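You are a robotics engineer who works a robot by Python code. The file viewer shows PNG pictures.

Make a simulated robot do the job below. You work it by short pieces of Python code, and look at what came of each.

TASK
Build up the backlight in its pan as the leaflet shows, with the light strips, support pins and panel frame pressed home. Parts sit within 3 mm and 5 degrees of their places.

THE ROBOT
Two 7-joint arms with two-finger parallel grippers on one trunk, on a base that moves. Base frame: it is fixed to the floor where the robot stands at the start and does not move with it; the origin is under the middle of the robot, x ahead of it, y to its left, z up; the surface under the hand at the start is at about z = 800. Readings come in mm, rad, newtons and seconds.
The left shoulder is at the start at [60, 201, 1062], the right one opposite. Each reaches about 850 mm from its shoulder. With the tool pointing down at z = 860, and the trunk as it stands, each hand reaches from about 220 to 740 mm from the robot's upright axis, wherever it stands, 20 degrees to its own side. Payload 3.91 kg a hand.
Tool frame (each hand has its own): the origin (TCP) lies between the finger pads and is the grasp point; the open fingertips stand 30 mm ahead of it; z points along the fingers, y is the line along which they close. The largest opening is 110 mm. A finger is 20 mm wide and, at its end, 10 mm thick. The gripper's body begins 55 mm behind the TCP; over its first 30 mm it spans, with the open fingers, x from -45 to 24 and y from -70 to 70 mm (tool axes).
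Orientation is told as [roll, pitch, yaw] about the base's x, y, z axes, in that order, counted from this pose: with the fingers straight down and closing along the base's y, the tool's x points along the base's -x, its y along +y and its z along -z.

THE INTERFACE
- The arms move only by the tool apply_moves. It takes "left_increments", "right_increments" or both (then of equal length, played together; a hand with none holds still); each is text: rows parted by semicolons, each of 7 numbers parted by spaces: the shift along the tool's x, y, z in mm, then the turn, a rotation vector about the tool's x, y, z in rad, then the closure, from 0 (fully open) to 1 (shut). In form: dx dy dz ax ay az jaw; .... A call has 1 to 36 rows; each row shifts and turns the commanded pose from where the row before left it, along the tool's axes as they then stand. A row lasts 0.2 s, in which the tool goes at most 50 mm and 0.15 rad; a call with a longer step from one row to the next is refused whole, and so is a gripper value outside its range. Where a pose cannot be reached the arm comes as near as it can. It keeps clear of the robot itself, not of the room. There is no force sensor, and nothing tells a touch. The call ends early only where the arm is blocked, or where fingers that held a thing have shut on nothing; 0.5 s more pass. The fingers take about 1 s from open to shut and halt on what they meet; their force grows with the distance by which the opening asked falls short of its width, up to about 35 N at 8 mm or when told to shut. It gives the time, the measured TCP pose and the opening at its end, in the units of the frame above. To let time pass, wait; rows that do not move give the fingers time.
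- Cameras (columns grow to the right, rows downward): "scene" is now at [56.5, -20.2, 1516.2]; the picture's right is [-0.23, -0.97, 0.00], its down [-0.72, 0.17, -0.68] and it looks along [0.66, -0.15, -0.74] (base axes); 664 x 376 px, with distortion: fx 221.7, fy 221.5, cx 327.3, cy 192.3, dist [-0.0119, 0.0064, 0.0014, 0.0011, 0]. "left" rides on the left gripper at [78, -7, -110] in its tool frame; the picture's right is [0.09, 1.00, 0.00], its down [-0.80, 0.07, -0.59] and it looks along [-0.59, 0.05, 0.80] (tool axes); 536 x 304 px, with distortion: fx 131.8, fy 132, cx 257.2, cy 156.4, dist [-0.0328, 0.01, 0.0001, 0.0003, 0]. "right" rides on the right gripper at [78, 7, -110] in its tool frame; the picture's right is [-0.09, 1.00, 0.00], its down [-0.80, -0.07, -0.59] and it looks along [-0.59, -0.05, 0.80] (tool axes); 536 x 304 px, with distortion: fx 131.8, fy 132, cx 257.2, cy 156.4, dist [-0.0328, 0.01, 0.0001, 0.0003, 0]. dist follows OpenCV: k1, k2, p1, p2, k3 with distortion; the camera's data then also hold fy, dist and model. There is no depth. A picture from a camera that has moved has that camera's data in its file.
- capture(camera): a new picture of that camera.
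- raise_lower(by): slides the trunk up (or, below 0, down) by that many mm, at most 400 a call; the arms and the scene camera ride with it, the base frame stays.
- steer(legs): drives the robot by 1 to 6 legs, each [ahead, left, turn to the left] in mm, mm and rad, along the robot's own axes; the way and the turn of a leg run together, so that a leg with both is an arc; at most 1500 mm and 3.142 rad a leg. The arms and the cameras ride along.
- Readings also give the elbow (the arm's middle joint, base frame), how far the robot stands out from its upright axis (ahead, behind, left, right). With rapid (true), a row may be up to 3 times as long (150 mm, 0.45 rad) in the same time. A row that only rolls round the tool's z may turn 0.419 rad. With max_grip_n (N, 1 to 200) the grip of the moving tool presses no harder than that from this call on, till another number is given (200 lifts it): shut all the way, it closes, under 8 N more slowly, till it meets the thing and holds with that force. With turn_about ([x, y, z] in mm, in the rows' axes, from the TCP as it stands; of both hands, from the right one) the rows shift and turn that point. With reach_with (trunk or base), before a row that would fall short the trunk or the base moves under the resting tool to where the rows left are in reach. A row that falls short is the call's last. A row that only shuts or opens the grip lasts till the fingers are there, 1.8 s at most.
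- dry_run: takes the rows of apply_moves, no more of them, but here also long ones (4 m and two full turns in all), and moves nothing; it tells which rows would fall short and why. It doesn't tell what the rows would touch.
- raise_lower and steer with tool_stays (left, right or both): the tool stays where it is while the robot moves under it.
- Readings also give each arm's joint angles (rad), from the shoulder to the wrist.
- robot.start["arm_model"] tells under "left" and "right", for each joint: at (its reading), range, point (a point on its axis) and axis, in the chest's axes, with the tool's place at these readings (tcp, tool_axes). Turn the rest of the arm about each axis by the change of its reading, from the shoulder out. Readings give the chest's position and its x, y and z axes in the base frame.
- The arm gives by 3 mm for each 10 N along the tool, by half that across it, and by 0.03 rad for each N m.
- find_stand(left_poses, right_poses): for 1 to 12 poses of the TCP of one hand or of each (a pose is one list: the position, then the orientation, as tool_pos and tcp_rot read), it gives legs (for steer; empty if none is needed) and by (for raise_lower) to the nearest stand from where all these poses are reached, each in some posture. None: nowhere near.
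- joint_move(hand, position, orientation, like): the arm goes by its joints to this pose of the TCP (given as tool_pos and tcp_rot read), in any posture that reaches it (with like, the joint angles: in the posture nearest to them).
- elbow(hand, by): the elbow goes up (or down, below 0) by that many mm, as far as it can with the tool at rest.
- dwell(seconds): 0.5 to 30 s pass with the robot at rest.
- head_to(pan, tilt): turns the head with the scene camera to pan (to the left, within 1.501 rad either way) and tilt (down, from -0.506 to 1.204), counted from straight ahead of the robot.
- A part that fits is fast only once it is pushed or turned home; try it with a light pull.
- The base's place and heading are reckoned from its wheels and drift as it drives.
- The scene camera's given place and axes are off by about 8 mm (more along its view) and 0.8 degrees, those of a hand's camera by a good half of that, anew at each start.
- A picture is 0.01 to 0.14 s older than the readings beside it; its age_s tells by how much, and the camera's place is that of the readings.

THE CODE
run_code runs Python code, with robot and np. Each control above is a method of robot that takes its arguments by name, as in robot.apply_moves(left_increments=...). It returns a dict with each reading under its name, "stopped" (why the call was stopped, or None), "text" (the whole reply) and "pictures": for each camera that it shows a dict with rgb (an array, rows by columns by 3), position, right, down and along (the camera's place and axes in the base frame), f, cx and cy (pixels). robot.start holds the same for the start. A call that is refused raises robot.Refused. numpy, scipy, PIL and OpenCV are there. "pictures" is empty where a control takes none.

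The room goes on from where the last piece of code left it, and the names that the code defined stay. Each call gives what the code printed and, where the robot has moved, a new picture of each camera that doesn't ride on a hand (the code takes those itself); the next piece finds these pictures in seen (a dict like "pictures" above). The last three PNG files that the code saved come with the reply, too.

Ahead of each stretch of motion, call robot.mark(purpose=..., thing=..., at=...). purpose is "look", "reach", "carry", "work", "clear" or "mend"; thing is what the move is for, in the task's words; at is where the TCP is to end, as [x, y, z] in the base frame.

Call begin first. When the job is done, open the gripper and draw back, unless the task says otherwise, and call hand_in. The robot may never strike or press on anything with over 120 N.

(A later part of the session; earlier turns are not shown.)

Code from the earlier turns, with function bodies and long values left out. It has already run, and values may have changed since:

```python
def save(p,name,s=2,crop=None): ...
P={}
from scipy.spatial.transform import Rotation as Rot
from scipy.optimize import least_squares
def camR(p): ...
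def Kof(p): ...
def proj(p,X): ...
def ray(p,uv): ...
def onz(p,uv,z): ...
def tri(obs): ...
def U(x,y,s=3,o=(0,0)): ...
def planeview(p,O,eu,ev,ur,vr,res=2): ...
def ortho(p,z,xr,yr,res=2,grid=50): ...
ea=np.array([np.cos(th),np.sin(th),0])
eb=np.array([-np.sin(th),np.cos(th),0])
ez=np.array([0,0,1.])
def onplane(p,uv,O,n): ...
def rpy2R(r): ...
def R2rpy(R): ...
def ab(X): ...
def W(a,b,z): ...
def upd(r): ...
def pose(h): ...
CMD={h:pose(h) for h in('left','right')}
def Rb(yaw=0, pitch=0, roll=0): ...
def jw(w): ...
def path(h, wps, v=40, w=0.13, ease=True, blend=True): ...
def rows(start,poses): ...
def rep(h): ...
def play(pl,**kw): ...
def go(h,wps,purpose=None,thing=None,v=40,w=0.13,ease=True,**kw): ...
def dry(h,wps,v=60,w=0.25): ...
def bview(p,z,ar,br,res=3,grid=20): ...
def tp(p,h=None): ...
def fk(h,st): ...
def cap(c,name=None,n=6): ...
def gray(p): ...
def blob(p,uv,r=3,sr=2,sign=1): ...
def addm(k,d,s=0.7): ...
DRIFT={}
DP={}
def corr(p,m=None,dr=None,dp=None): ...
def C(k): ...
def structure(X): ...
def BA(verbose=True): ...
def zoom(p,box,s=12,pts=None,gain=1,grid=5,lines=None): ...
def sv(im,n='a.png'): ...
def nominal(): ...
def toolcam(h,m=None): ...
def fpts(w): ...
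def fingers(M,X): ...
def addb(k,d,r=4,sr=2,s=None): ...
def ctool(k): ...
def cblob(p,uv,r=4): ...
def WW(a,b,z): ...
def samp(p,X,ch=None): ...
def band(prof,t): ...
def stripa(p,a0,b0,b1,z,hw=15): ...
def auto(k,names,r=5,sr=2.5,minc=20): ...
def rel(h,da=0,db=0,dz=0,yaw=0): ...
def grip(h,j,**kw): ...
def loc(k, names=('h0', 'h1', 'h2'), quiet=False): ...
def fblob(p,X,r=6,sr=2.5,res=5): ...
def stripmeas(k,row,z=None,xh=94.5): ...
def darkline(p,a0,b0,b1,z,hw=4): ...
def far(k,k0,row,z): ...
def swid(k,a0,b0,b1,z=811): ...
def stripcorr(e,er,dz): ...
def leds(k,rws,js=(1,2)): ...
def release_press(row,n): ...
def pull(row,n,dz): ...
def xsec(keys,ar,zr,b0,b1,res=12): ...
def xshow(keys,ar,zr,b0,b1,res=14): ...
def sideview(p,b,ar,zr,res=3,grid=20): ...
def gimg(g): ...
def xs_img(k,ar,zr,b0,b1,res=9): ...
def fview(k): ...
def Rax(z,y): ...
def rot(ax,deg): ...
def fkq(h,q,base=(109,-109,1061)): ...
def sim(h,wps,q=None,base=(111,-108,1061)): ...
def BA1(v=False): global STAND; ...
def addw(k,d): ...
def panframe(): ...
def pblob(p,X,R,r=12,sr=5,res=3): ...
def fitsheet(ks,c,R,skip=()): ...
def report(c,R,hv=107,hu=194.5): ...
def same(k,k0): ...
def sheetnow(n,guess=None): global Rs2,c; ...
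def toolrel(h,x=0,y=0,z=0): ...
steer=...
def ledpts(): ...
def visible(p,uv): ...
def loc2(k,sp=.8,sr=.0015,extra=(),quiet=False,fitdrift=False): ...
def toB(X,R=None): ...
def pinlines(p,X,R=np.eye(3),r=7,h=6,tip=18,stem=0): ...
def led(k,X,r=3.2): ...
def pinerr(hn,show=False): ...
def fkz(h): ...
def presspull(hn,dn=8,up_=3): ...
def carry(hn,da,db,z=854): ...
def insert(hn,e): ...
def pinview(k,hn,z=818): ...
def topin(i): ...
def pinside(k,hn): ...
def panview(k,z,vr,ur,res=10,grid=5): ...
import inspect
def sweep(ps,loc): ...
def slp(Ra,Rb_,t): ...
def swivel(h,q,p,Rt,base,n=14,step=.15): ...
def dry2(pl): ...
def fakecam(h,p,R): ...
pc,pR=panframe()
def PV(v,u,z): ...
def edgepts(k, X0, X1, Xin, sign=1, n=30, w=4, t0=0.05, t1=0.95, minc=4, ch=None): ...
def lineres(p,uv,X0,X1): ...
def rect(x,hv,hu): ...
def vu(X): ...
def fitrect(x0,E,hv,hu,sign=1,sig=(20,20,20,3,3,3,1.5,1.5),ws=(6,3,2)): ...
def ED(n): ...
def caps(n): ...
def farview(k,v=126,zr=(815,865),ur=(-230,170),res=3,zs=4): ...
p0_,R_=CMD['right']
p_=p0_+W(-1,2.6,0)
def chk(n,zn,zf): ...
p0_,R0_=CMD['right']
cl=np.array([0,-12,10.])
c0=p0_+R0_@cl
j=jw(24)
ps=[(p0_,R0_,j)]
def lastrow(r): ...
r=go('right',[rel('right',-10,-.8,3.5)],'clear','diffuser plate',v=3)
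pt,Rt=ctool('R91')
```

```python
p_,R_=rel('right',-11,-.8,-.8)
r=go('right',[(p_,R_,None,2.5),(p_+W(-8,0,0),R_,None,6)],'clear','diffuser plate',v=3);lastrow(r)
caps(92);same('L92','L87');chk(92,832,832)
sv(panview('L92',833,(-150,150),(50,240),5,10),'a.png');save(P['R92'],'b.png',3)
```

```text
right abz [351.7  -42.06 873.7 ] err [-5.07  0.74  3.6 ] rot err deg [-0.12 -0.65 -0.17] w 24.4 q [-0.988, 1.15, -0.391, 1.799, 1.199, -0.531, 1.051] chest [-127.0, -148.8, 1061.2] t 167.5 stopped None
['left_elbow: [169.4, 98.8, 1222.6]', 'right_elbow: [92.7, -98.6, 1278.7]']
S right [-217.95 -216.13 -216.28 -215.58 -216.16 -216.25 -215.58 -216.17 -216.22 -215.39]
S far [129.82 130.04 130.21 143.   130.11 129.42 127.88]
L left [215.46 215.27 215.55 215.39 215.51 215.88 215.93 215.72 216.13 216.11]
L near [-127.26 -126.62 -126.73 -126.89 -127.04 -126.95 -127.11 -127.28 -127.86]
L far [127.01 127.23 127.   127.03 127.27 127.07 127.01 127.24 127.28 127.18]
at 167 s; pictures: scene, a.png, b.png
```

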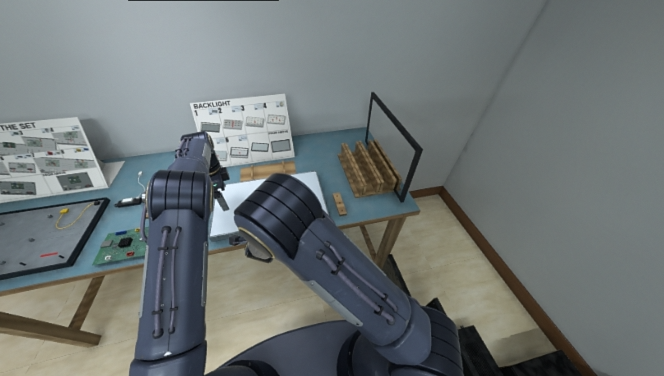

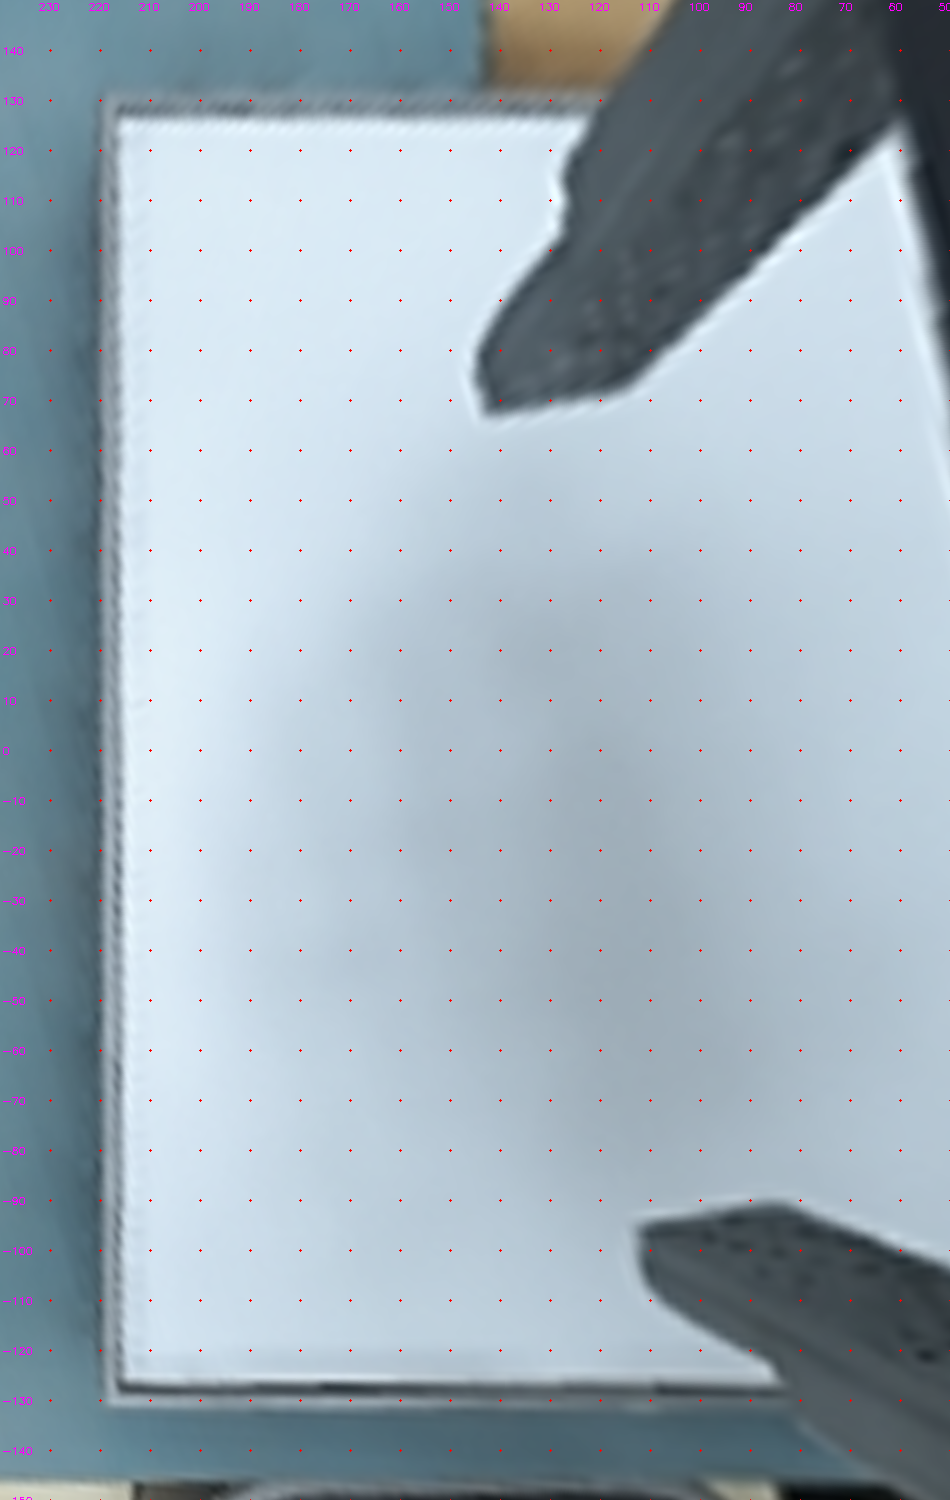

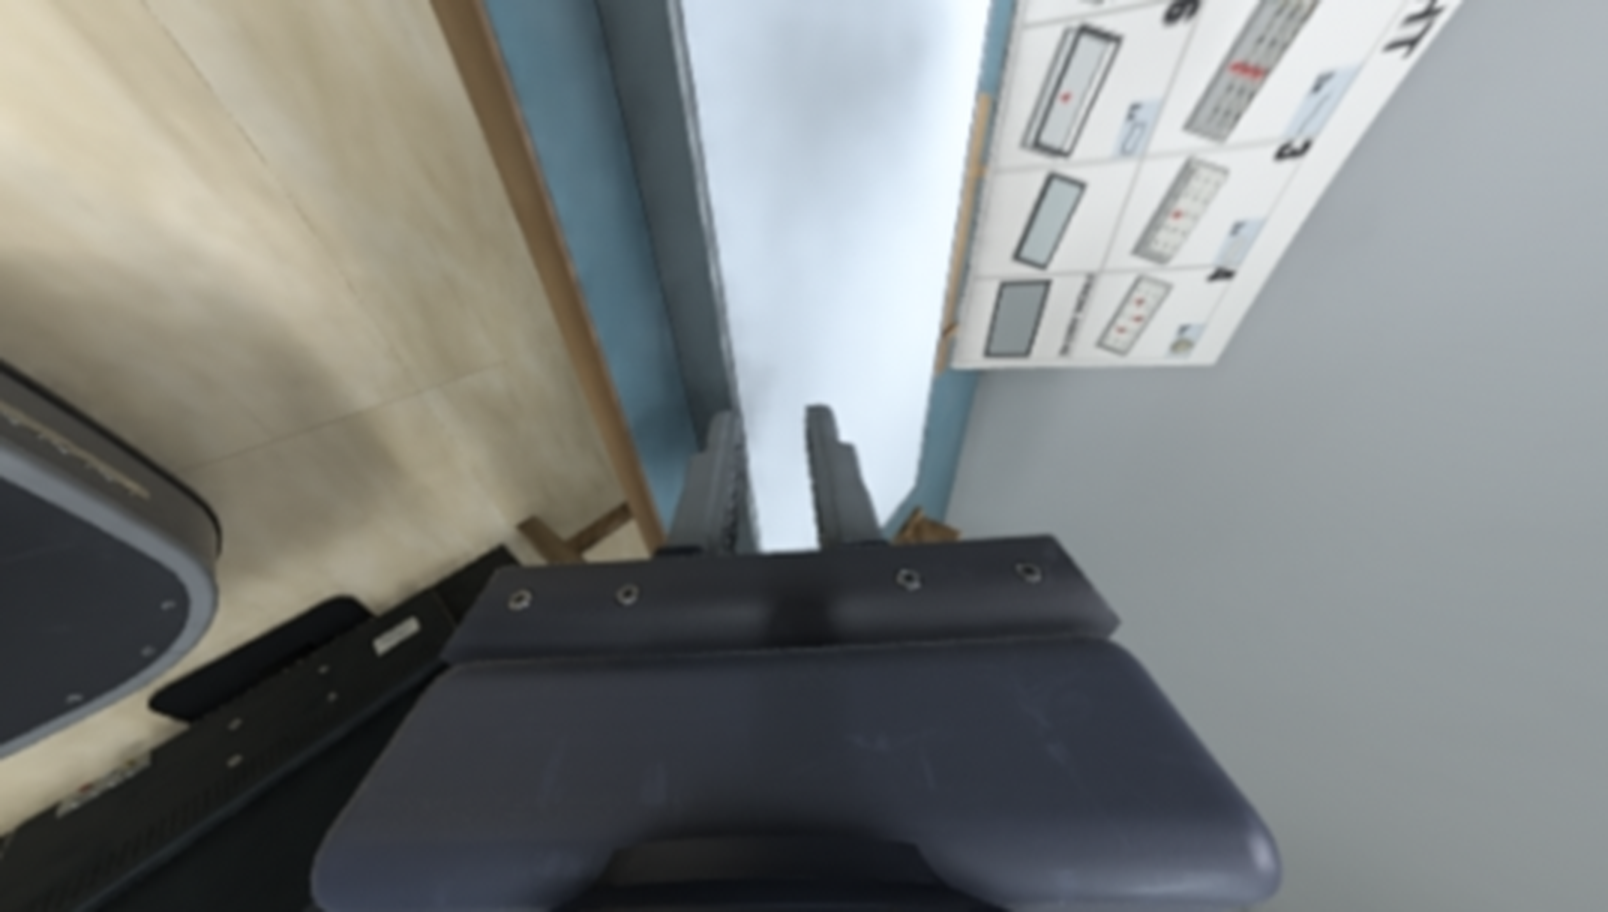

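```python
print([(k,np.round(ab(C(k)['position']))) for k in P if k[0]=='R' and ab(P[k]['position'])[1]<-330])
def gz(k,box,s,g=.5,gain=1):
    p=dict(P[k]);p['f32']=np.clip(255*(p['f32']*gain/255)**g,0,255).astype(np.float32);return zoom(p,box,s)
sv(gz('R84',(190,70,270,190),10,.8,2.5),'a.png');sv(gz('S86',(335,85,435,210),9,.8,2.2),'b.png');sv(gz('R81',(0,0,300,200),5,.8,2.2),'c.png')
```

```text
[('R30', array([ 526., -412., 1193.])), ('R31', array([ 529., -416., 1147.])), ('R32', array([ 527., -414., 1232.])), ('R33', array([ 459., -337., 1190.])), ('R34', array([ 459., -340., 1190.])), ('R36', array([ 492., -337., 1250.])), ('R37', array([ 212., -340., 1249.])), ('R80', array([ 526., -493., 1235.])), ('R81', array([ 525., -494., 1185.])), ('R82', array([ 523., -493., 1260.])), ('R83', array([ 523., -493., 1260.])), ('R84', array([ 335., -491., 1261.]))]
at 167 s; pictures: a.png, b.png, c.png
```

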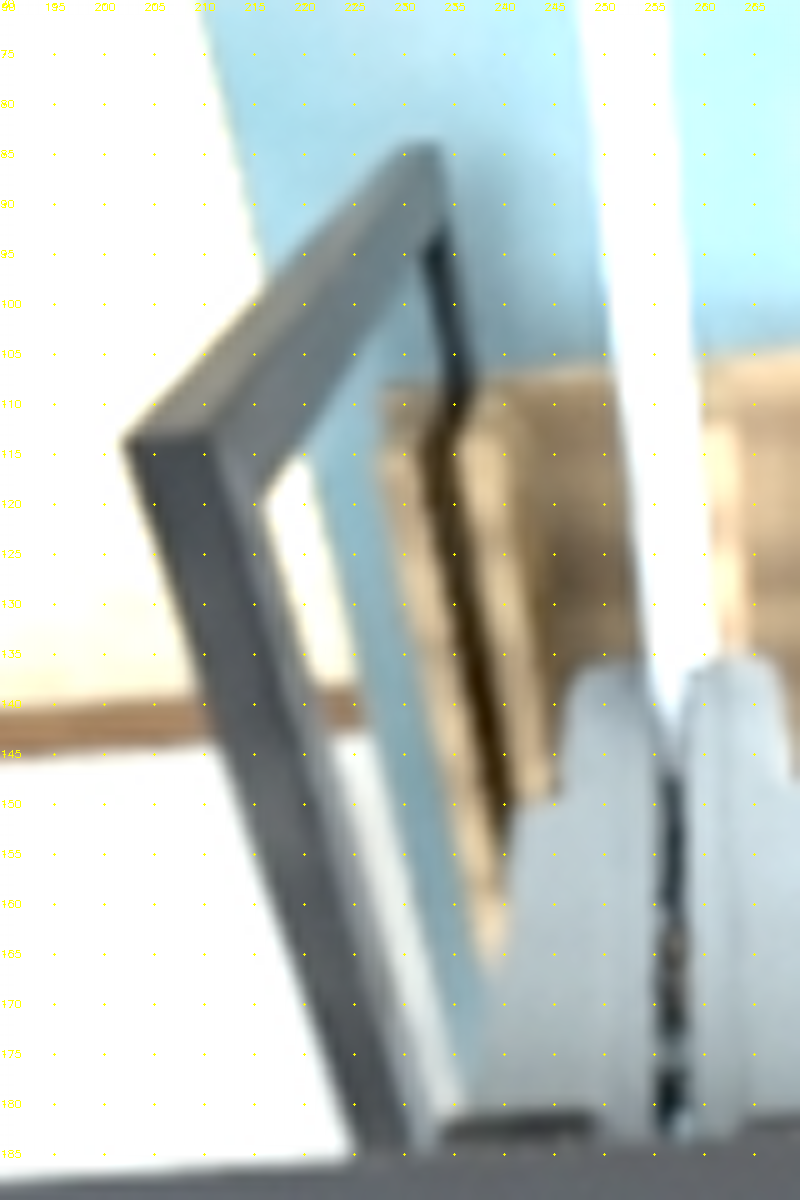

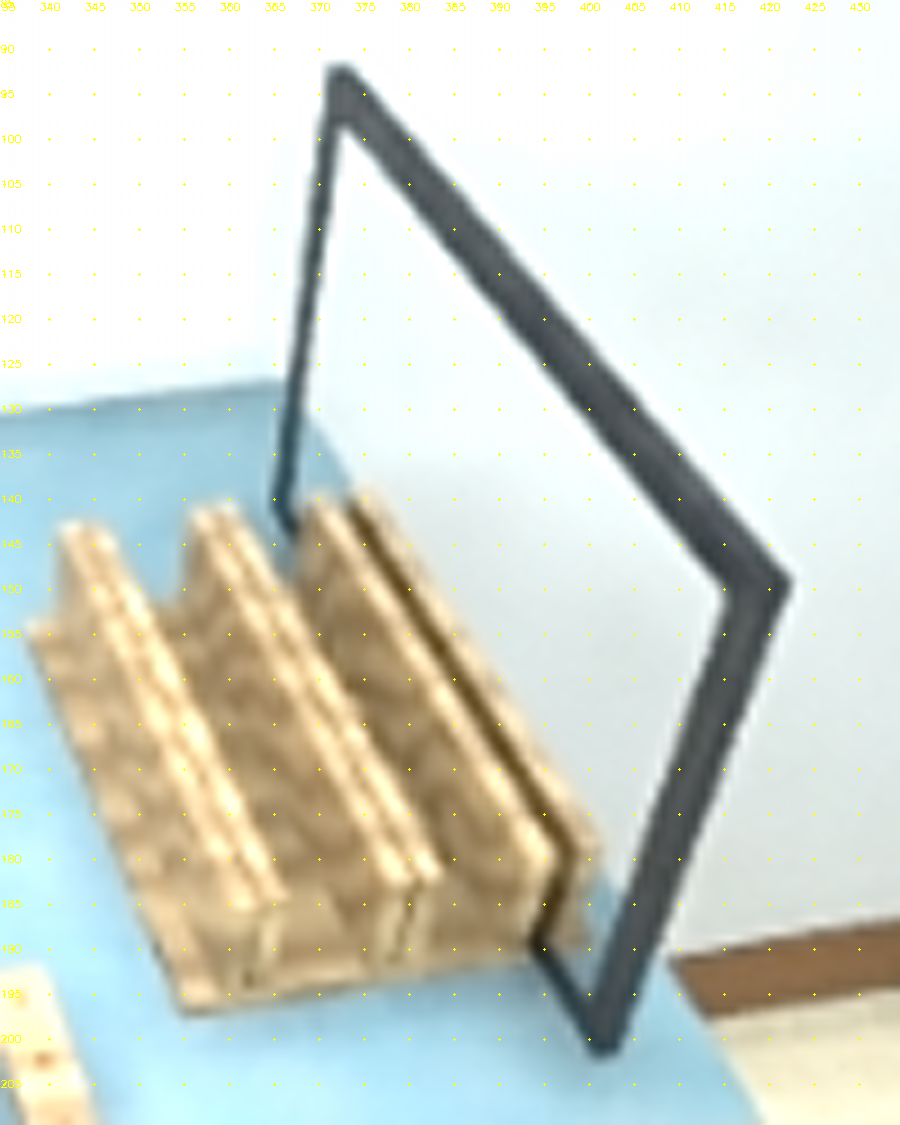

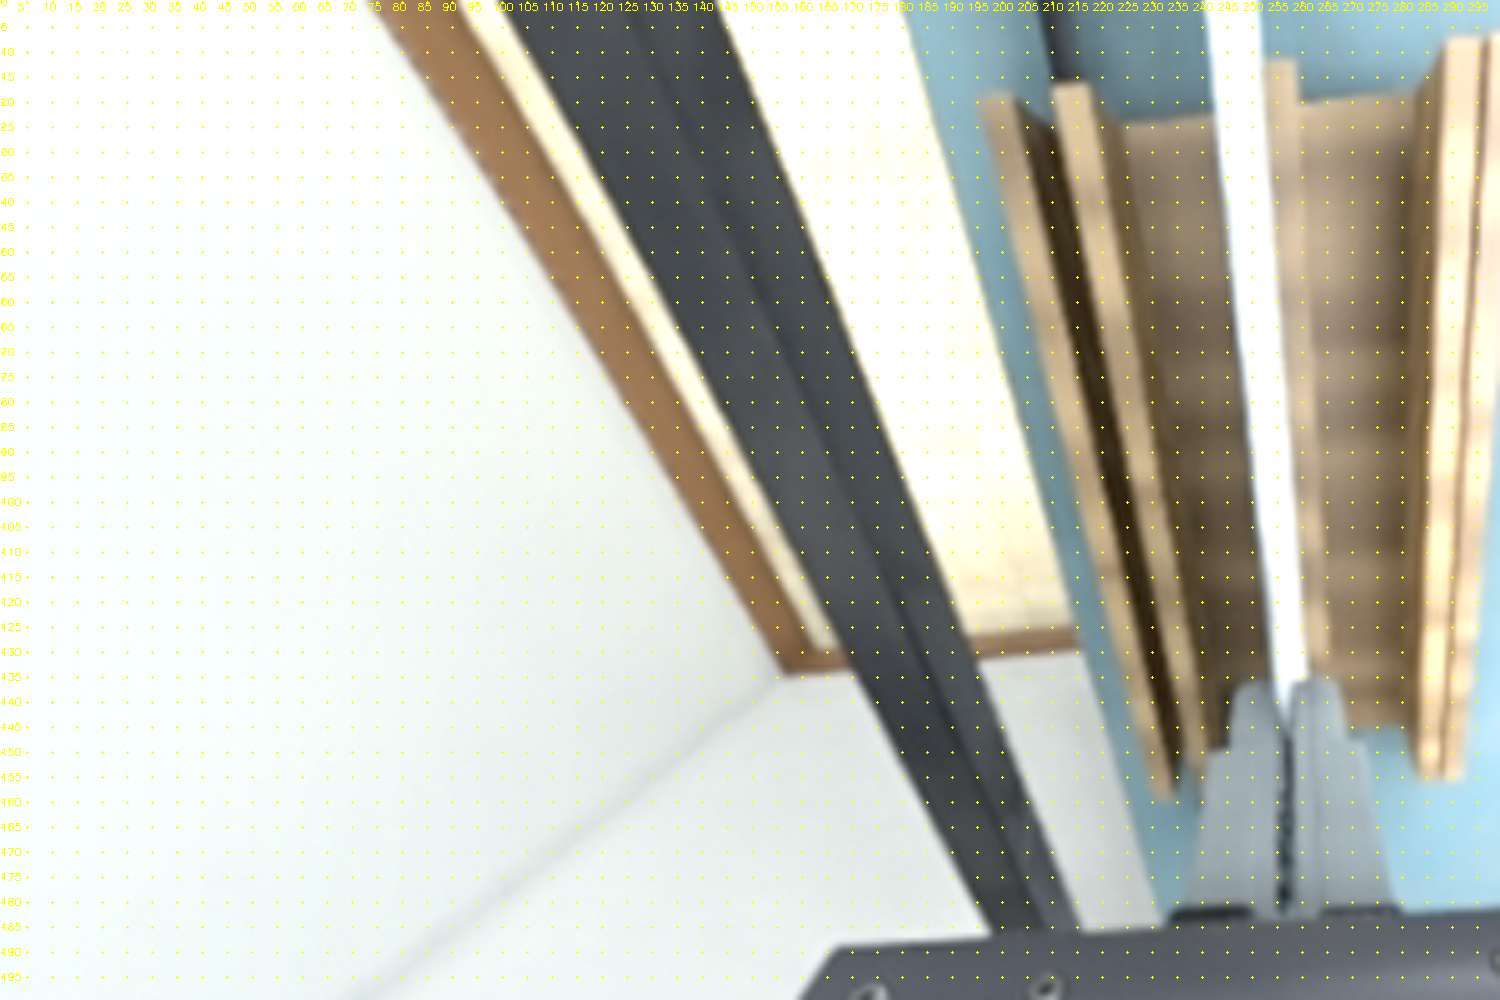

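```python
B4=(-162,-111,1061);B5=(25,-111,1061)
RG1=Rax(-eb,ez);RG2=Rax(-eb,-ez)
for RG,RD in((RG1,Rb(90)),(RG2,Rb(-90))):
    print('---')
    sim('right',[(W(340,-60,920),None),(W(380,-250,1030),slp(CMD['right'][1],RG,.5)),(W(421,-450,1072),RG),(W(608,-450,1072),RG,B5),(W(608,-540,1072),RG),(W(608,-540,1152),RG),(W(500,-400,1150),slp(RG,RD,.5)),(W(390,-230,990),RD),(W(375,-160,900),RD),(W(375,-37,865),RD)],base=B4)
# frame model: local x along the long side, y along the short side, z = face normal; origin = centre of the face
def fedges(hl,hs,w,d,t=2.5):
    E={}
    for n,(ax,sg) in dict(A=(1,1),B=(1,-1),L=(0,1),R=(0,-1)).items():
        for e,(ins,z) in dict(ot=(0,0),ob=(0,-d),it=(w,0),ib=(w,-t)).items():
            X=np.zeros((2,3));h=np.array([hl,hs])-ins;X[:,ax]=sg*h[ax];X[:,1-ax]=[-h[1-ax],h[1-ax]];X[:,2]=z;E[n+e]=X
        X=np.zeros(3);X[ax]=sg*([hl,hs][ax]-w/3);X[2]=-d/3;E[n+'m']=X
    return E
def fitframe(c0,R0,dims,E,sig,ws=(5,3,2),minc=4):
    x=np.zeros(10)
    def mk(x):
        R=R0@Rot.from_rotvec(np.radians(x[3:6])).as_matrix();c=c0+R0@x[:3];return c,R,{k:c+v@R.T for k,v in fedges(*(np.array(dims)+x[6:])).items()}
    for w in ws:
        c,R,K=mk(x);O=[(C(k),k,e,edgepts(k,K[e][0],K[e][1],K[e[0]+'m'],-1,24,w,t0,t1,minc)) for k,e,t0,t1 in E];O=[o for o in O if len(o[3])>2]
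        def f(x):
            c,R,K=mk(x);return np.concatenate([lineres(p,uv,*K[e])/.8 for p,k,e,uv in O]+[x/np.array(sig)])
        x=least_squares(f,x,loss='soft_l1',f_scale=.7).x
    c,R,K=mk(x);print('centre',ab(c),'x',x[:6],'dims',np.array(dims)+x[6:])
    print('; '.join('%s %s %d %.2f %.2f'%(k,e,len(uv),np.median(lineres(p,uv,*K[e])),np.std(lineres(p,uv,*K[e]))) for p,k,e,uv in O));return c,R,np.array(dims)+x[6:],K
RF0=np.array([-ea,ez,eb]).T;print(np.linalg.det(RF0))
E=[('S86','Aob',.05,.95),('S86','Ait',.05,.95),('S86','Lob',.05,.95),('S86','Lit',.3,.95),('S86','Rot',.2,.95),
('R84','Aob',.45,.97),('R84','Ait',.4,.97),('R84','Lob',.05,.95),('R84','Lit',.1,.95),
('R81','Aob',.45,.7),('R81','Ait',.45,.7),('R82','Aob',.35,.75),('R82','Ait',.35,.75),('R80','Aob',.4,.72),('R80','Ait',.4,.72)]
cF,RF,dF,KF=fitframe(W(608.5,-558,946),RF0,(223,136,17,12),E,[10,10,10,2,2,2,2,2,4,4])
for k in('Aot','Aob','Ait','Bot'):print(k,ab(KF[k][0]),ab(KF[k][1]))
```

```text
---
right [-1.02  1.   -0.43  1.9   1.23 -0.5   0.98] margin 0.75 elbow [  44.72 -144.74 1316.35] wrist [ 179.95  -60.44 1048.1 ] err 0.0
right [-1.    0.94 -0.67  1.78  1.8  -1.    0.61] margin 0.87 elbow [  44.63 -161.32 1326.51] wrist [ 250.64 -106.56 1098.66] err 0.0
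right [-0.57  1.19 -0.89  1.25  2.01 -1.41  0.57] margin 0.60 elbow [ 161.65 -193.73 1237.67] wrist [ 420.98 -245.   1071.93] err 0.0
right [-0.57  1.19 -0.89  1.25  2.01 -1.41  0.57] margin 0.60 elbow [ 348.65 -193.73 1237.67] wrist [ 607.98 -245.   1071.93] err 0.0
right [-0.43  1.14 -0.94  1.27  1.93 -1.25  0.6 ] margin 0.76 elbow [ 363.36 -235.24 1237.95] wrist [ 607.98 -335.   1071.93] err 0.0
right [-0.49  1.01 -0.98  1.23  1.91 -1.27  0.43] margin 0.74 elbow [ 337.07 -242.89 1276.32] wrist [ 607.99 -335.   1151.93] err 0.0
right [-0.7   0.76 -0.87  1.21  2.59 -1.76  0.89] margin 0.25 elbow [ 261.77 -252.88 1343.67] wrist [ 568.35 -263.29 1286.61] err 0.0
right [-1.07  0.45 -0.86  2.03  3.14 -0.89  1.83] margin -0.28 elbow [ 155.85 -292.83 1391.38] wrist [ 390.01 -229.94 1195.  ] err 0.0
right [-1.01  0.74 -0.65  2.08  3.34 -0.61  1.87] margin -0.48 elbow [ 205.59 -213.14 1361.55] wrist [ 375.01 -159.94 1105.  ] err 0.0
right [-1.12  1.02 -0.52  1.82  3.46 -0.66  2.07] margin -0.60 elbow [ 208.11 -128.09 1317.37] wrist [ 374.99  -36.94 1070.  ] err 0.0
---
right [-1.02  1.   -0.43  1.9   1.23 -0.5   0.98] margin 0.75 elbow [  44.72 -144.74 1316.35] wrist [ 179.95  -60.44 1048.1 ] err 0.0
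right [-0.52  0.82 -0.14  1.34  2.29 -1.43 -1.54] margin 0.57 elbow [ 111.69 -273.66 1320.83] wrist [ 355.87 -127.66 1192.71] err 0.0
right [-0.37  1.05 -0.45  1.25  1.68 -1.65 -2.51] margin 0.36 elbow [ 170.78 -268.6  1256.87] wrist [ 420.98 -245.   1071.95] err 0.0
right [-0.37  1.05 -0.45  1.25  1.68 -1.65 -2.51] margin 0.36 elbow [ 357.78 -268.6  1256.87] wrist [ 607.98 -245.   1071.95] err 0.0
right [-0.24  0.99 -0.51  1.27  1.6  -1.49 -2.5 ] margin 0.51 elbow [ 359.54 -310.36 1259.1 ] wrist [ 607.98 -335.   1071.95] err 0.0
right [-0.29  0.86 -0.52  1.23  1.58 -1.51 -2.67] margin 0.33 elbow [ 330.81 -314.72 1293.78] wrist [ 607.99 -335.   1151.95] err 0.0
right [-0.43  0.64 -0.34  1.21  2.32 -1.9  -2.07] margin 0.11 elbow [ 267.82 -322.95 1345.68] wrist [ 568.33 -263.29 1286.63] err 0.0
right [-0.59  0.34 -0.26  2.03  2.83 -0.93 -1.01] margin 0.03 elbow [ 178.18 -361.68 1382.46] wrist [ 389.97 -229.94 1195.  ] err 0.0
right [-0.67  0.64 -0.23  2.08  2.84 -0.62 -0.82] margin 0.02 elbow [ 242.87 -283.71 1359.14] wrist [ 374.96 -159.95 1105.  ] err 0.0
right [-0.84  0.93 -0.16  1.82  2.92 -0.64 -0.63] margin -0.06 elbow [ 264.5  -187.66 1319.88] wrist [ 374.95  -36.96 1070.  ] err 0.0
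0.9999999999999999
centre [ 612.   -562.12  944.75] x [-3.5  -1.25 -4.12  0.7  -0.05  0.35] dims [224.94 135.95  18.09  12.26]
S86 Aob 24 0.18 0.04; S86 Ait 24 -0.01 0.03; S86 Lob 24 -0.08 0.12; S86 Lit 24 0.02 0.10; S86 Rot 24 -0.06 0.14; R84 Aob 14 0.26 0.04; R84 Ait 14 0.05 0.96; R84 Lob 24 0.08 0.17; R84 Lit 20 0.14 0.84; R81 Aob 24 -0.03 0.08; R81 Ait 24 0.19 0.05; R82 Aob 24 0.29 0.07; R82 Ait 24 0.23 0.08; R80 Aob 24 -0.50 0.09; R80 Ait 24 -0.47 0.10
Aot [ 837.76 -560.65 1079.32] [ 387.89 -560.27 1082.05]
Aob [ 837.75 -572.9  1079.47] [ 387.88 -572.52 1082.2 ]
Ait [ 819.56 -560.85 1061.35] [ 405.87 -560.5  1063.86]
Bot [ 836.1  -563.97  807.45] [ 386.24 -563.59  810.18]
at 167 s; pictures: none, as the robot has not moved
```

```python
qa=sim('right',[(W(335,-75,955),None)],base=B4)
qb=sim('right',[(W(423,-450,1072),RG2)],q=[-.15,.97,-.15,1.25,-1.6,1.7,.55],base=B4)
for t in np.linspace(0,1,11):
    pts,ax,R=fkq('right',qa+(qb-qa)*t,B4);print(np.round(ab(pts[-1])),'tip',np.round(ab(pts[-1]+R@[0,0,30])),'cam',np.round(ab(pts[-1]+R@[95,0,-110])),'elbow',np.round(ab(pts[3])))
RG,RD=RG2,Rb(-90)
sim('right',[(W(610,-450,1072),RG,B5),(W(610,-540,1072),RG),(W(610,-540,1152),RG),(W(500,-400,1130),slp(RG,RD,.45)),(W(440,-300,1060),slp(RG,RD,.8)),(W(390,-230,990),RD),(W(375,-160,900),RD),(W(375,-37,865),RD),(W(630,-37,865),RD)],q=qb,base=B4)
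```

```text
right [-1.06  0.89 -0.47  1.95  1.31 -0.47  0.85] margin 0.70 elbow [  25.3  -169.07 1340.37] wrist [ 174.95  -75.44 1083.1 ] err 0.0
right [-0.22  1.01 -0.18  1.24 -1.65  1.79  0.63] margin 0.22 elbow [ 177.35 -312.25 1252.27] wrist [ 423.03 -245.   1072.07] err 0.0
[335. -75. 955.] tip [358. -75. 936.] cam [ 249.   20. 1024.] elbow [  25. -169. 1340.]
[344. -36. 941.] tip [365. -30. 920.] cam [ 238.   31. 1014.] elbow [  46. -177. 1334.]
[341. -19. 923.] tip [357.  -9. 900.] cam [ 225.   22. 1001.] elbow [  65. -186. 1327.]
[334. -28. 903.] tip [345. -19. 877.] cam [218.  -6. 988.] elbow [  84. -197. 1320.]
[331. -63. 886.] tip [338. -57. 857.] cam [219. -49. 977.] elbow [ 101. -209. 1312.]
[ 337. -120.  876.] tip [ 340. -120.  846.] cam [ 230. -104.  973.] elbow [ 118. -223. 1303.]
[ 352. -193.  881.] tip [ 354. -200.  852.] cam [ 248. -162.  979.] elbow [ 133. -239. 1294.]
[ 374. -271.  904.] tip [ 376. -287.  879.] cam [ 272. -220.  994.] elbow [ 146. -256. 1284.]
[ 398. -345.  947.] tip [ 400. -368.  928.] cam [ 295. -270. 1018.] elbow [ 159. -273. 1274.]
[ 416. -407. 1005.] tip [ 418. -435.  995.] cam [ 315. -310. 1046.] elbow [ 169. -292. 1263.]
[ 423. -450. 1072.] tip [ 423. -480. 1072.] cam [ 328. -340. 1072.] elbow [ 177. -312. 1252.]
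right [-0.22  1.01 -0.18  1.24 -1.65  1.79  0.63] margin 0.22 elbow [ 364.35 -312.25 1252.27] wrist [ 610.03 -245.   1072.07] err 0.0
right [-0.09  0.95 -0.23  1.26 -1.72  1.63  0.63] margin 0.37 elbow [ 358.58 -354.1  1255.82] wrist [ 610.03 -335.   1072.07] err 0.0
right [-0.14  0.82 -0.24  1.22 -1.73  1.64  0.46] margin 0.37 elbow [ 330.74 -355.33 1289.71] wrist [ 610.02 -335.   1152.07] err 0.0
right [-0.24  0.65 -0.01  1.27 -1.01  1.97  1.15] margin 0.03 elbow [ 283.79 -355.31 1331.49] wrist [ 567.59 -251.38 1253.97] err 0.0
right [-0.24  0.43  0.08  1.63 -0.53  1.53  1.84] margin 0.48 elbow [ 223.65 -383.07 1361.36] wrist [ 482.24 -246.01 1253.2 ] err 0.0
right [-0.29  0.33  0.1   2.03 -0.44  0.97  2.25] margin 0.62 elbow [ 190.33 -391.07 1372.63] wrist [ 390.02 -230.06 1195.  ] err 0.0
right [-0.44  0.63  0.06  2.08 -0.56  0.68  2.55] margin 0.45 elbow [ 265.46 -323.47 1347.15] wrist [ 375.03 -160.05 1105.  ] err 0.0
right [-0.66  0.93  0.09  1.82 -0.52  0.7   2.75] margin 0.25 elbow [ 298.66 -223.35 1308.34] wrist [ 375.04  -37.04 1070.  ] err 0.0
right [-0.39  1.37  0.14  0.71 -0.48  1.26  2.2 ] margin 0.67 elbow [ 390.96 -212.66 1166.81] wrist [ 630.01  -37.06 1070.  ] err 0.0
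at 167 s; pictures: none, as the robot has not moved
```

```python
for pa,Ra in((W(340,-200,1070),CMD['right'][1]),(W(345,-215,1060),CMD['right'][1]@Rot.from_rotvec([0,0,-.7]).as_matrix()),(W(330,-215,1040),rot(eb,15)@CMD['right'][1]@Rot.from_rotvec([0,0,-.7]).as_matrix())):
    qa=sim('right',[(W(340,-60,920),None),(pa,Ra)],base=B4)
    for t in np.linspace(0,1,6):
        pts,ax,R=fkq('right',qa+(qb-qa)*t,B4);print(np.round(ab(pts[-1])),'tip',np.round(ab(pts[-1]+R@[0,0,30])),'cam',np.round(ab(pts[-1]+R@[95,0,-110])),'elbow',np.round(ab(pts[3])))
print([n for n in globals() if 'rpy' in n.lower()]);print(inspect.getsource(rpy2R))
```

```text
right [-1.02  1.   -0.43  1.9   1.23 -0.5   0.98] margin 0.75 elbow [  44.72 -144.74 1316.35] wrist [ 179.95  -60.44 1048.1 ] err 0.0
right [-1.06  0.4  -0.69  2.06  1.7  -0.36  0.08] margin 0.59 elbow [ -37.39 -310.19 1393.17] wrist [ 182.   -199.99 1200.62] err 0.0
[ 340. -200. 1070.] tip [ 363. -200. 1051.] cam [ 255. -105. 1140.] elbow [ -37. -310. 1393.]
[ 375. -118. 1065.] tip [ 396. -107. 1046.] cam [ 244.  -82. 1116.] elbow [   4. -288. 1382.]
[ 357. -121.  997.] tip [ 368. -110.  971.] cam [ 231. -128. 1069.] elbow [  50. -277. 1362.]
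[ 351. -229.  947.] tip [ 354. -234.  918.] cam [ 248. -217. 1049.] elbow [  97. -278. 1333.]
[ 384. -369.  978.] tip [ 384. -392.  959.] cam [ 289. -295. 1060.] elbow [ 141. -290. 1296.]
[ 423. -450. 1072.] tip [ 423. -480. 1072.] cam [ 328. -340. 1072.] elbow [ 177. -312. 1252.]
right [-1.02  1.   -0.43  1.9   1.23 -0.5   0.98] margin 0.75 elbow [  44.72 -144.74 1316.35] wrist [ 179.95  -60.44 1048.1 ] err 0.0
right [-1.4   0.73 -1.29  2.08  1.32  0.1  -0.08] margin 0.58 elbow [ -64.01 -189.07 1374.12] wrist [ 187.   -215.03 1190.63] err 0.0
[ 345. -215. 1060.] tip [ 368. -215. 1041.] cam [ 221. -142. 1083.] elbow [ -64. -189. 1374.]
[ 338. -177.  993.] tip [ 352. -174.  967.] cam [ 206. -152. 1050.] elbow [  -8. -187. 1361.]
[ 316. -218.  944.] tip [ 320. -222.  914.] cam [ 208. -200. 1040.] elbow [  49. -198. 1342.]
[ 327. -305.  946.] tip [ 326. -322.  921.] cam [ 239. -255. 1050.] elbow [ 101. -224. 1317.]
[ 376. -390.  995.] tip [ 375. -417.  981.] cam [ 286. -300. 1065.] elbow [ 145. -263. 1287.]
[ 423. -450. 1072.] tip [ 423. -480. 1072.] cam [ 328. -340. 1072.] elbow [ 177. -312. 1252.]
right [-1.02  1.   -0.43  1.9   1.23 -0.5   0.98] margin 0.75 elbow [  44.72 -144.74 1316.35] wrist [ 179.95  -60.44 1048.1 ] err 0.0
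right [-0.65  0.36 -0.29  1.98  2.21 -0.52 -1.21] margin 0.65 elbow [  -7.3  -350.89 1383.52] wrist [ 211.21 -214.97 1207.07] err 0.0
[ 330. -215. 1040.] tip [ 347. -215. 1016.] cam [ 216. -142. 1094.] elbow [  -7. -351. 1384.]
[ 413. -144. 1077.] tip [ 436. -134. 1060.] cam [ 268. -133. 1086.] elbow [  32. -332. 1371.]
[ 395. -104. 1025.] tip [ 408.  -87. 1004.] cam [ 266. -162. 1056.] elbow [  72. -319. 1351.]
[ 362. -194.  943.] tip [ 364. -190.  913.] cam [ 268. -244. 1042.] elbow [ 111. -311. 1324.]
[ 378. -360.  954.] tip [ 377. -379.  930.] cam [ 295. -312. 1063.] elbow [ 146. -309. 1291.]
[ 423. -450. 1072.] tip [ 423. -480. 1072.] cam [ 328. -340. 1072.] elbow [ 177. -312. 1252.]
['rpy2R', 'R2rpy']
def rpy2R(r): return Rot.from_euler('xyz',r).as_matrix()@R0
at 167 s; pictures: none, as the robot has not moved
```

```python
Rc=CMD['right'][1];s_=W(-187,0,0)
w1=[(W(345,-70,930),slp(Rc,RG,.05)),(W(380,-250,1030),slp(Rc,RG,.55)),(W(423,-450,1072),RG)]
w2=[(W(610,-540,1072),RG),(W(610,-540,1152),RG),(W(470,-400,1130),slp(RG,RD,.45)),(W(420,-300,1060),slp(RG,RD,.8)),(W(390,-230,990),RD),(W(375,-160,900),RD),(W(375,-37,865),RD)]
w3=[(W(375,-250,865),RD),(W(630,-250,865),RD),(W(630,-37,865),RD)]
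dry('right',w1+[(p+s_,R) for p,R in w2+w3],v=100,w=.3)
dry('right',w1,v=40,w=.13)
```

```text
28 every row is in reach
22 every row is in reach
at 167 s; pictures: scene
```

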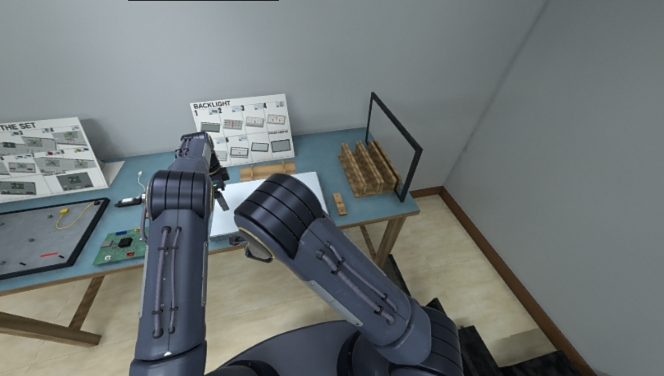

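```python
r=go('right',[w1[0],(*w1[1],jw(50)),w1[2]],'reach','panel frame',v=45,w=.14);lastrow(r)
caps(93);same('L93','L87')
if np.linalg.norm(pose('right')[0]-CMD['right'][0])<15:
    steer([[192,0,0]],'reach','panel frame','right',stay='left')
    caps(94)
    save(P['R94'],'r.png',3);save(P['L94'],'l.png',2)
sv(panview('S93',832,(-160,160),(-260,260),3,20),'a.png')
```

```text
right abz [ 412.24 -450.55 1073.4 ] err [-10.76  -0.55   1.4 ] rot err deg [-0.13 -0.46 -0.68] w 50.5 q [-0.367, 1.019, -0.412, 1.286, 1.66, -1.688, -2.48] chest [-126.9, -150.3, 1061.2] t 172.6 stopped None
['left_elbow: [167.5, 97.5, 1223.8]', 'right_elbow: [231.9, -225.3, 1263.3]']
left abz [489.38 100.88 934.6 ] err [-0.62 -7.12 -5.4 ] rot err deg [ 0.31  0.23 -0.49] w 110.0 q [-0.681, 0.716, -0.909, 1.794, 0.257, 0.843, -1.649] chest [59.3, -102.0, 1061.1] t 177.1 stopped None
right abz [ 601.16 -454.48 1073.  ] err [-10.3   -0.81   1.  ] rot err deg [-0.13 -0.46 -0.85] w 50.5 q [-0.365, 1.021, -0.412, 1.283, 1.66, -1.688, -2.482] chest [59.3, -102.0, 1061.1] t 177.1 stopped None
[  28.19 -115.02    0.  ] 0.253 None
at 177 s; pictures: scene, r.png, l.png, a.png
```

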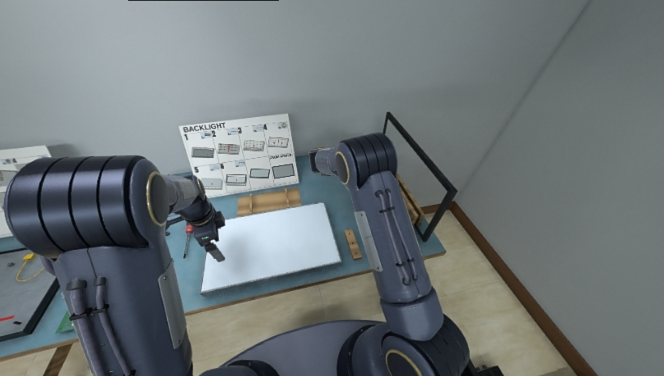

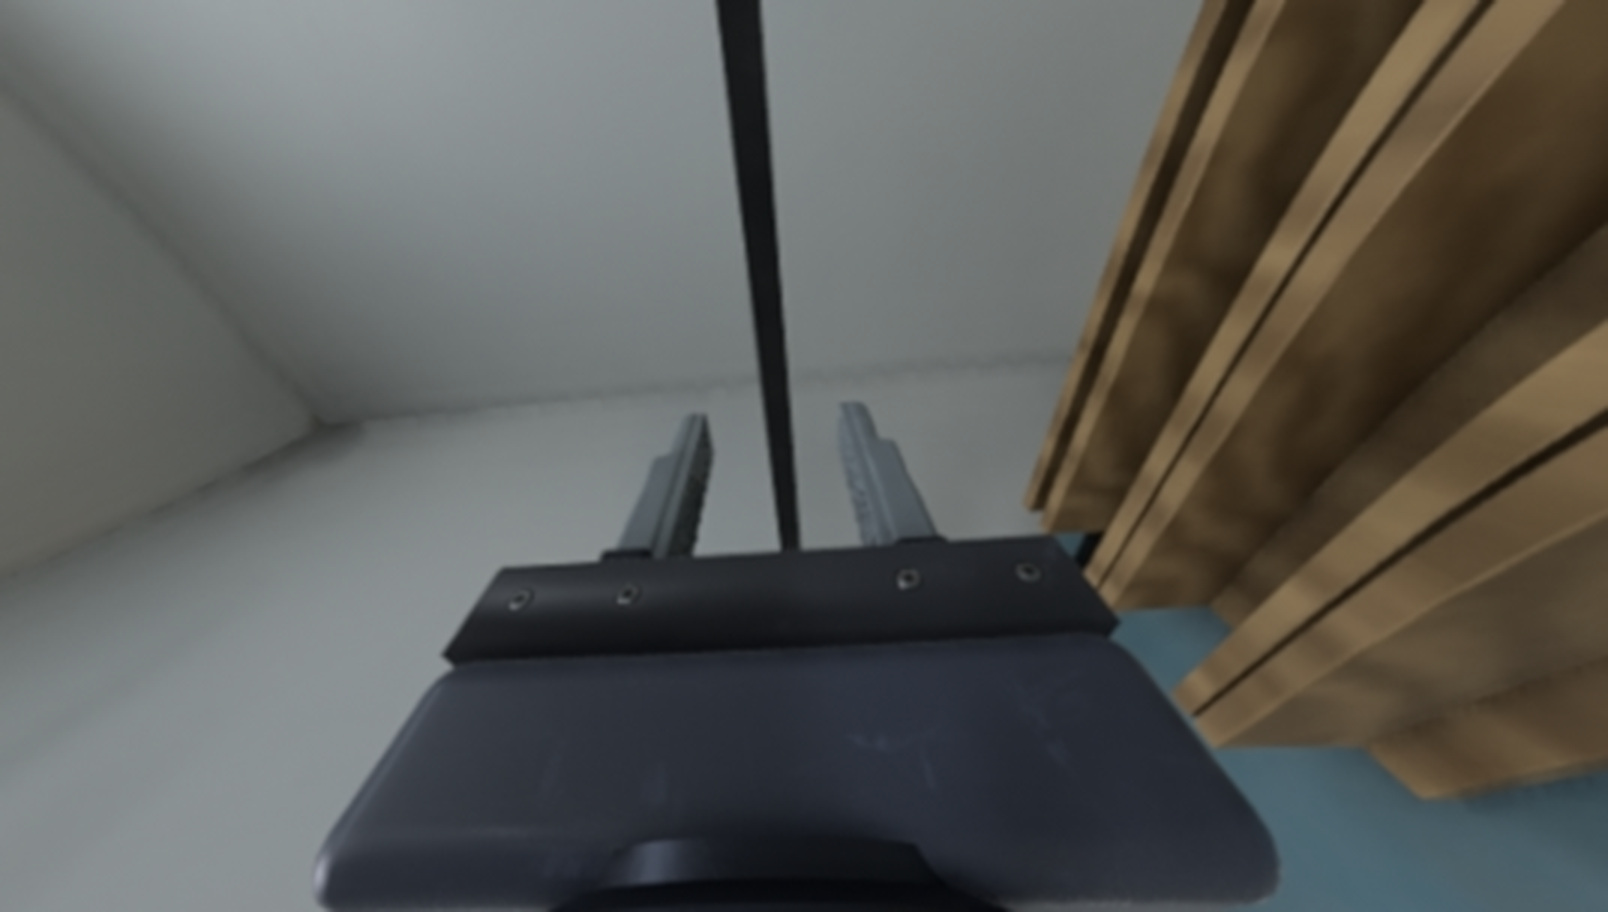

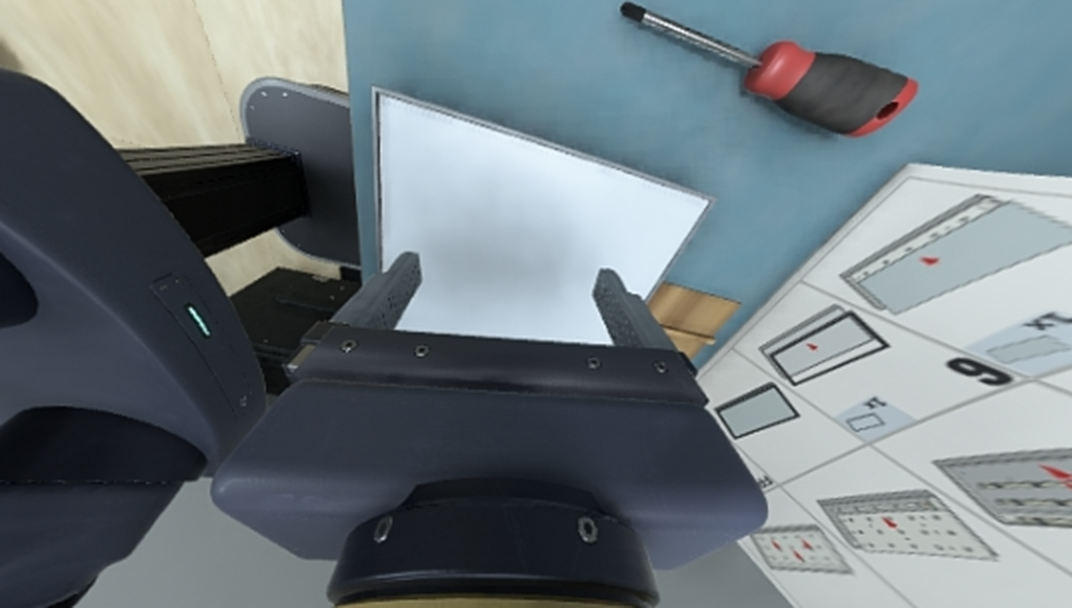

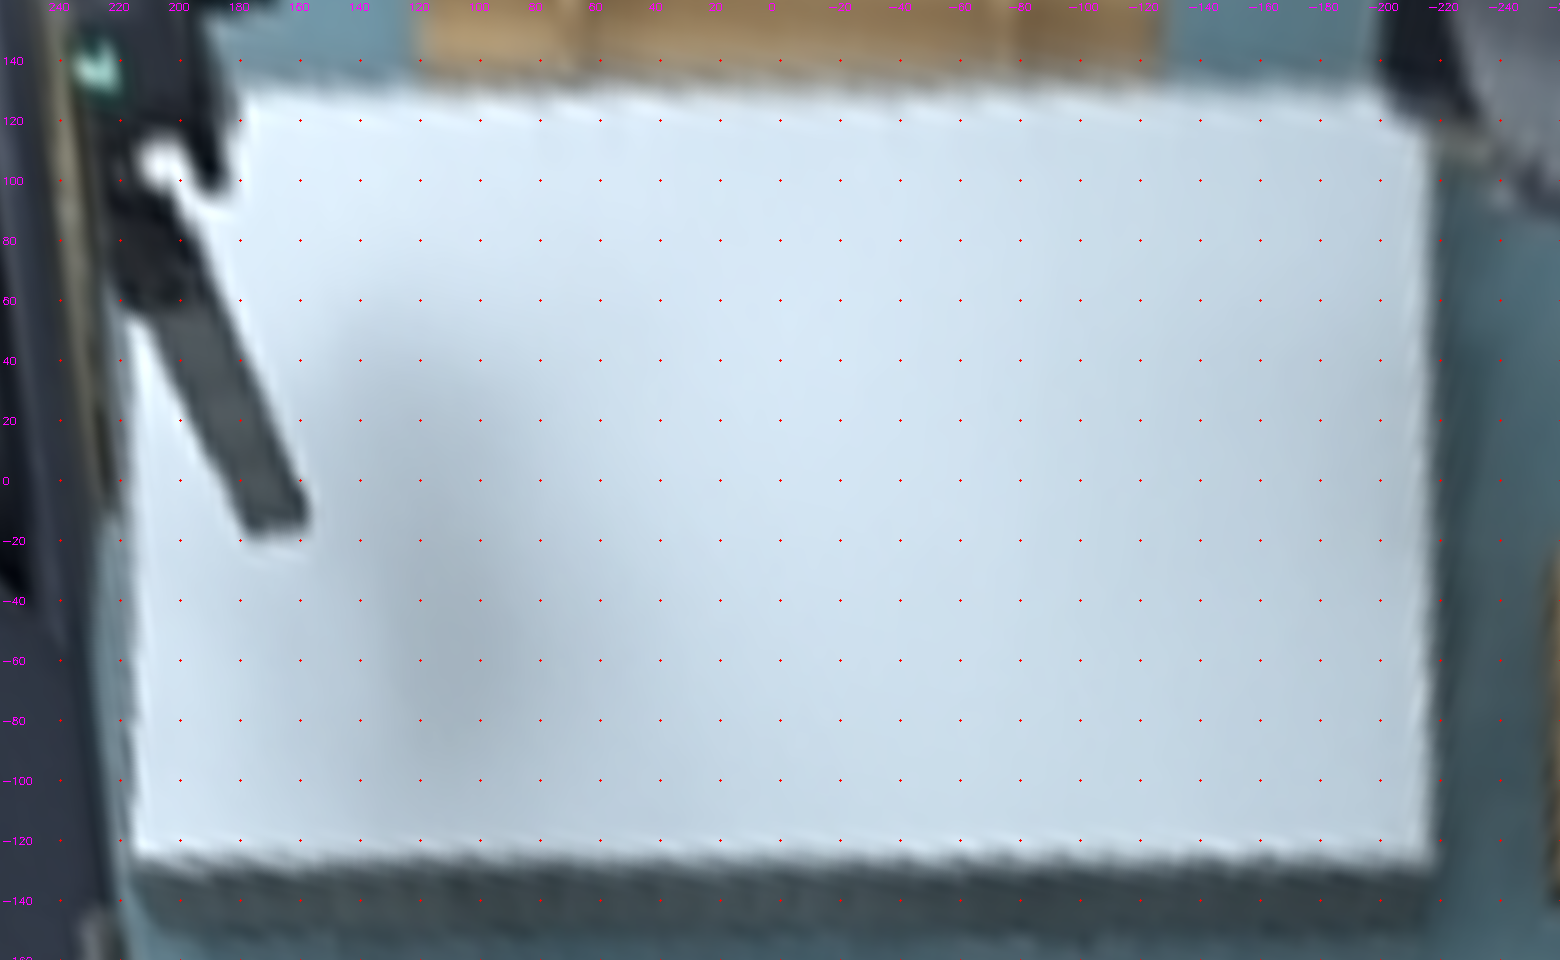

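```python
def locpan(k,E,hv=127.3,hu=215.6,z=832,ws=(5,2,1.5),fitdrift=False,sz=.8):
    dr=DRIFT[P[k]['stand']];DP[k]=np.zeros(6);c,R,K=rect([0,0,z,0,0,0],hv,hu)
    for w in ws:
        O=[(e,edgepts(k,K[e[:2]],K[e[2:]],c,1,30,w,t0,t1)) for e,t0,t1 in E]
        f=lambda x:np.concatenate([lineres(corr(P[k],None,dr,x),uv,K[e[:2]],K[e[2:]])/.5 for e,uv in O]+[x/np.array([8,8,sz,.001,.001,.01])])
        DP[k]=x=least_squares(f,DP[k],loss='soft_l1',x_scale=[1,1,1,.002,.002,.002]).x
    print(k,'dp',ab(x[:3]),np.degrees(ab(x[3:])),' '.join('%s %d %.2f %.2f;'%(e,len(uv),np.median(lineres(C(k),uv,K[e[:2]],K[e[2:]])),np.std(lineres(C(k),uv,K[e[:2]],K[e[2:]]))) for e,uv in O))
    if fitdrift:
        Q=rot(ez,np.degrees(dr[2]));Q2=rot(ez,np.degrees(dr[2]+x[5]));pos=corr(P[k])['position'];t=Q@(pos+x[:3])+[dr[0],dr[1],0]-Q2@pos
        DRIFT[P[k]['stand']]=np.array([t[0],t[1],dr[2]+x[5]]);DP[k]=np.array([0,0,x[2],x[3],x[4],0])
ES=[('frfl',.02,.75),('frnr',.05,.95),('nrnl',.02,.98),('nlfl',.03,.45)];EL=[('nlfl',.03,.97),('nlnr',.01,.28),('flfr',.01,.22)]
locpan('S94',ES,127.8,215.8,fitdrift=True);locpan('L94',EL)
print(DRIFT[5],vu(C('L94')['position']))
E2=E+[('S94','Aob',.05,.95),('S94','Ait',.05,.95),('S94','Lob',.05,.95),('S94','Lit',.3,.95),('R94','Aot',.4,.75),('R94','Ait',.4,.75),('R93','Aot',.8,.97),('R93','Ait',.8,.97),('R93','Lob',.3,.95),('R93','Lit',.3,.95)]
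cF,RF,dF,KF=fitframe(cF,RF,(224,136,17,12),E2,[10,10,10,2,2,2,2,2,4,4],ws=(5,3,2))
for k in('Aot','Aob','Ait','Bot'):print(k,ab(KF[k][0]),ab(KF[k][1]))
pt,Rt=ctool('R94');print(ab(pt),[ab(x) for x in Rt.T])
for e in('Aot','Ait'):
    uv=edgepts('R94',*KF[e],KF['Am'],-1,6,4,.4,.75);print(e,[ab(onplane(C('R94'),q,cF,RF[:,2])) for q in uv])
save(P['R93'],'r.png',3)
```

```text
S94 dp [ 0.07  1.18 -0.27] [0.   0.05 0.11] frfl 30 0.16 0.12; frnr 30 0.05 0.09; nrnl 30 -0.17 0.19; nlfl 30 0.04 0.10;
L94 dp [-1.09 -0.66 -0.41] [ 0.   0.  -0.2] nlfl 30 0.01 0.09; nlnr 30 0.00 0.14; flfr 30 -0.01 0.05;
[-3.98  3.67  0.01] [ -34.74  223.06 1054.32]
centre [ 611.21 -561.73  948.21] x [ 0.81  3.46  0.35  1.04  0.39 -0.39] dims [222.23 136.12  16.6   12.65]
S86 Aob 24 0.40 0.05; S86 Ait 24 0.35 0.06; S86 Lob 24 -0.05 0.09; S86 Lit 24 -0.03 0.07; S86 Rot 24 0.06 0.10; R84 Aob 14 0.17 0.07; R84 Ait 13 -0.02 0.60; R84 Lob 24 0.44 0.13; R84 Lit 20 0.12 0.89; R81 Aob 24 0.34 0.06; R81 Ait 24 0.45 0.11; R82 Aob 24 -0.09 0.10; R82 Ait 24 -0.17 0.09; R80 Aob 24 -0.74 0.05; R80 Ait 24 -0.74 0.07; S94 Aob 24 0.64 0.04; S94 Ait 24 0.60 0.07; S94 Lob 22 0.13 0.27; S94 Lit 24 0.06 0.15; R94 Aot 24 -0.15 0.07; R94 Ait 24 -0.32 0.08; R93 Aot 24 -0.01 0.07; R93 Ait 24 -0.09 0.08; R93 Lob 24 -0.16 0.07; R93 Lit 24 -0.19 0.08
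Aot [ 833.32 -556.24 1084.41] [ 388.88 -558.94 1084.14]
Aob [ 833.4  -568.89 1084.8 ] [ 388.95 -571.59 1084.52]
Ait [ 816.74 -556.85 1067.81] [ 405.49 -559.34 1067.55]
Bot [ 833.54 -564.52  812.29] [ 389.1  -567.22  812.01]
[ 604.42 -444.39 1075.21] [array([-1.  ,  0.01, -0.01]), array([ 0.01, -0.  , -1.  ]), array([-0.01, -1.  ,  0.  ])]
Aot [array([ 655.55, -557.31, 1084.63]), array([ 624.44, -557.5 , 1084.62]), array([ 593.32, -557.69, 1084.47]), array([ 562.21, -557.88, 1084.55]), array([ 531.1 , -558.06, 1084.59]), array([ 499.99, -558.25, 1084.64])]
Ait [array([ 652.22, -557.82, 1068.42]), array([ 623.43, -557.99, 1068.53]), array([ 594.65, -558.18, 1068.24]), array([ 565.87, -558.36, 1068.03]), array([ 537.07, -558.52, 1068.31]), array([ 508.28, -558.7 , 1068.17])]
at 177 s; pictures: r.png
```

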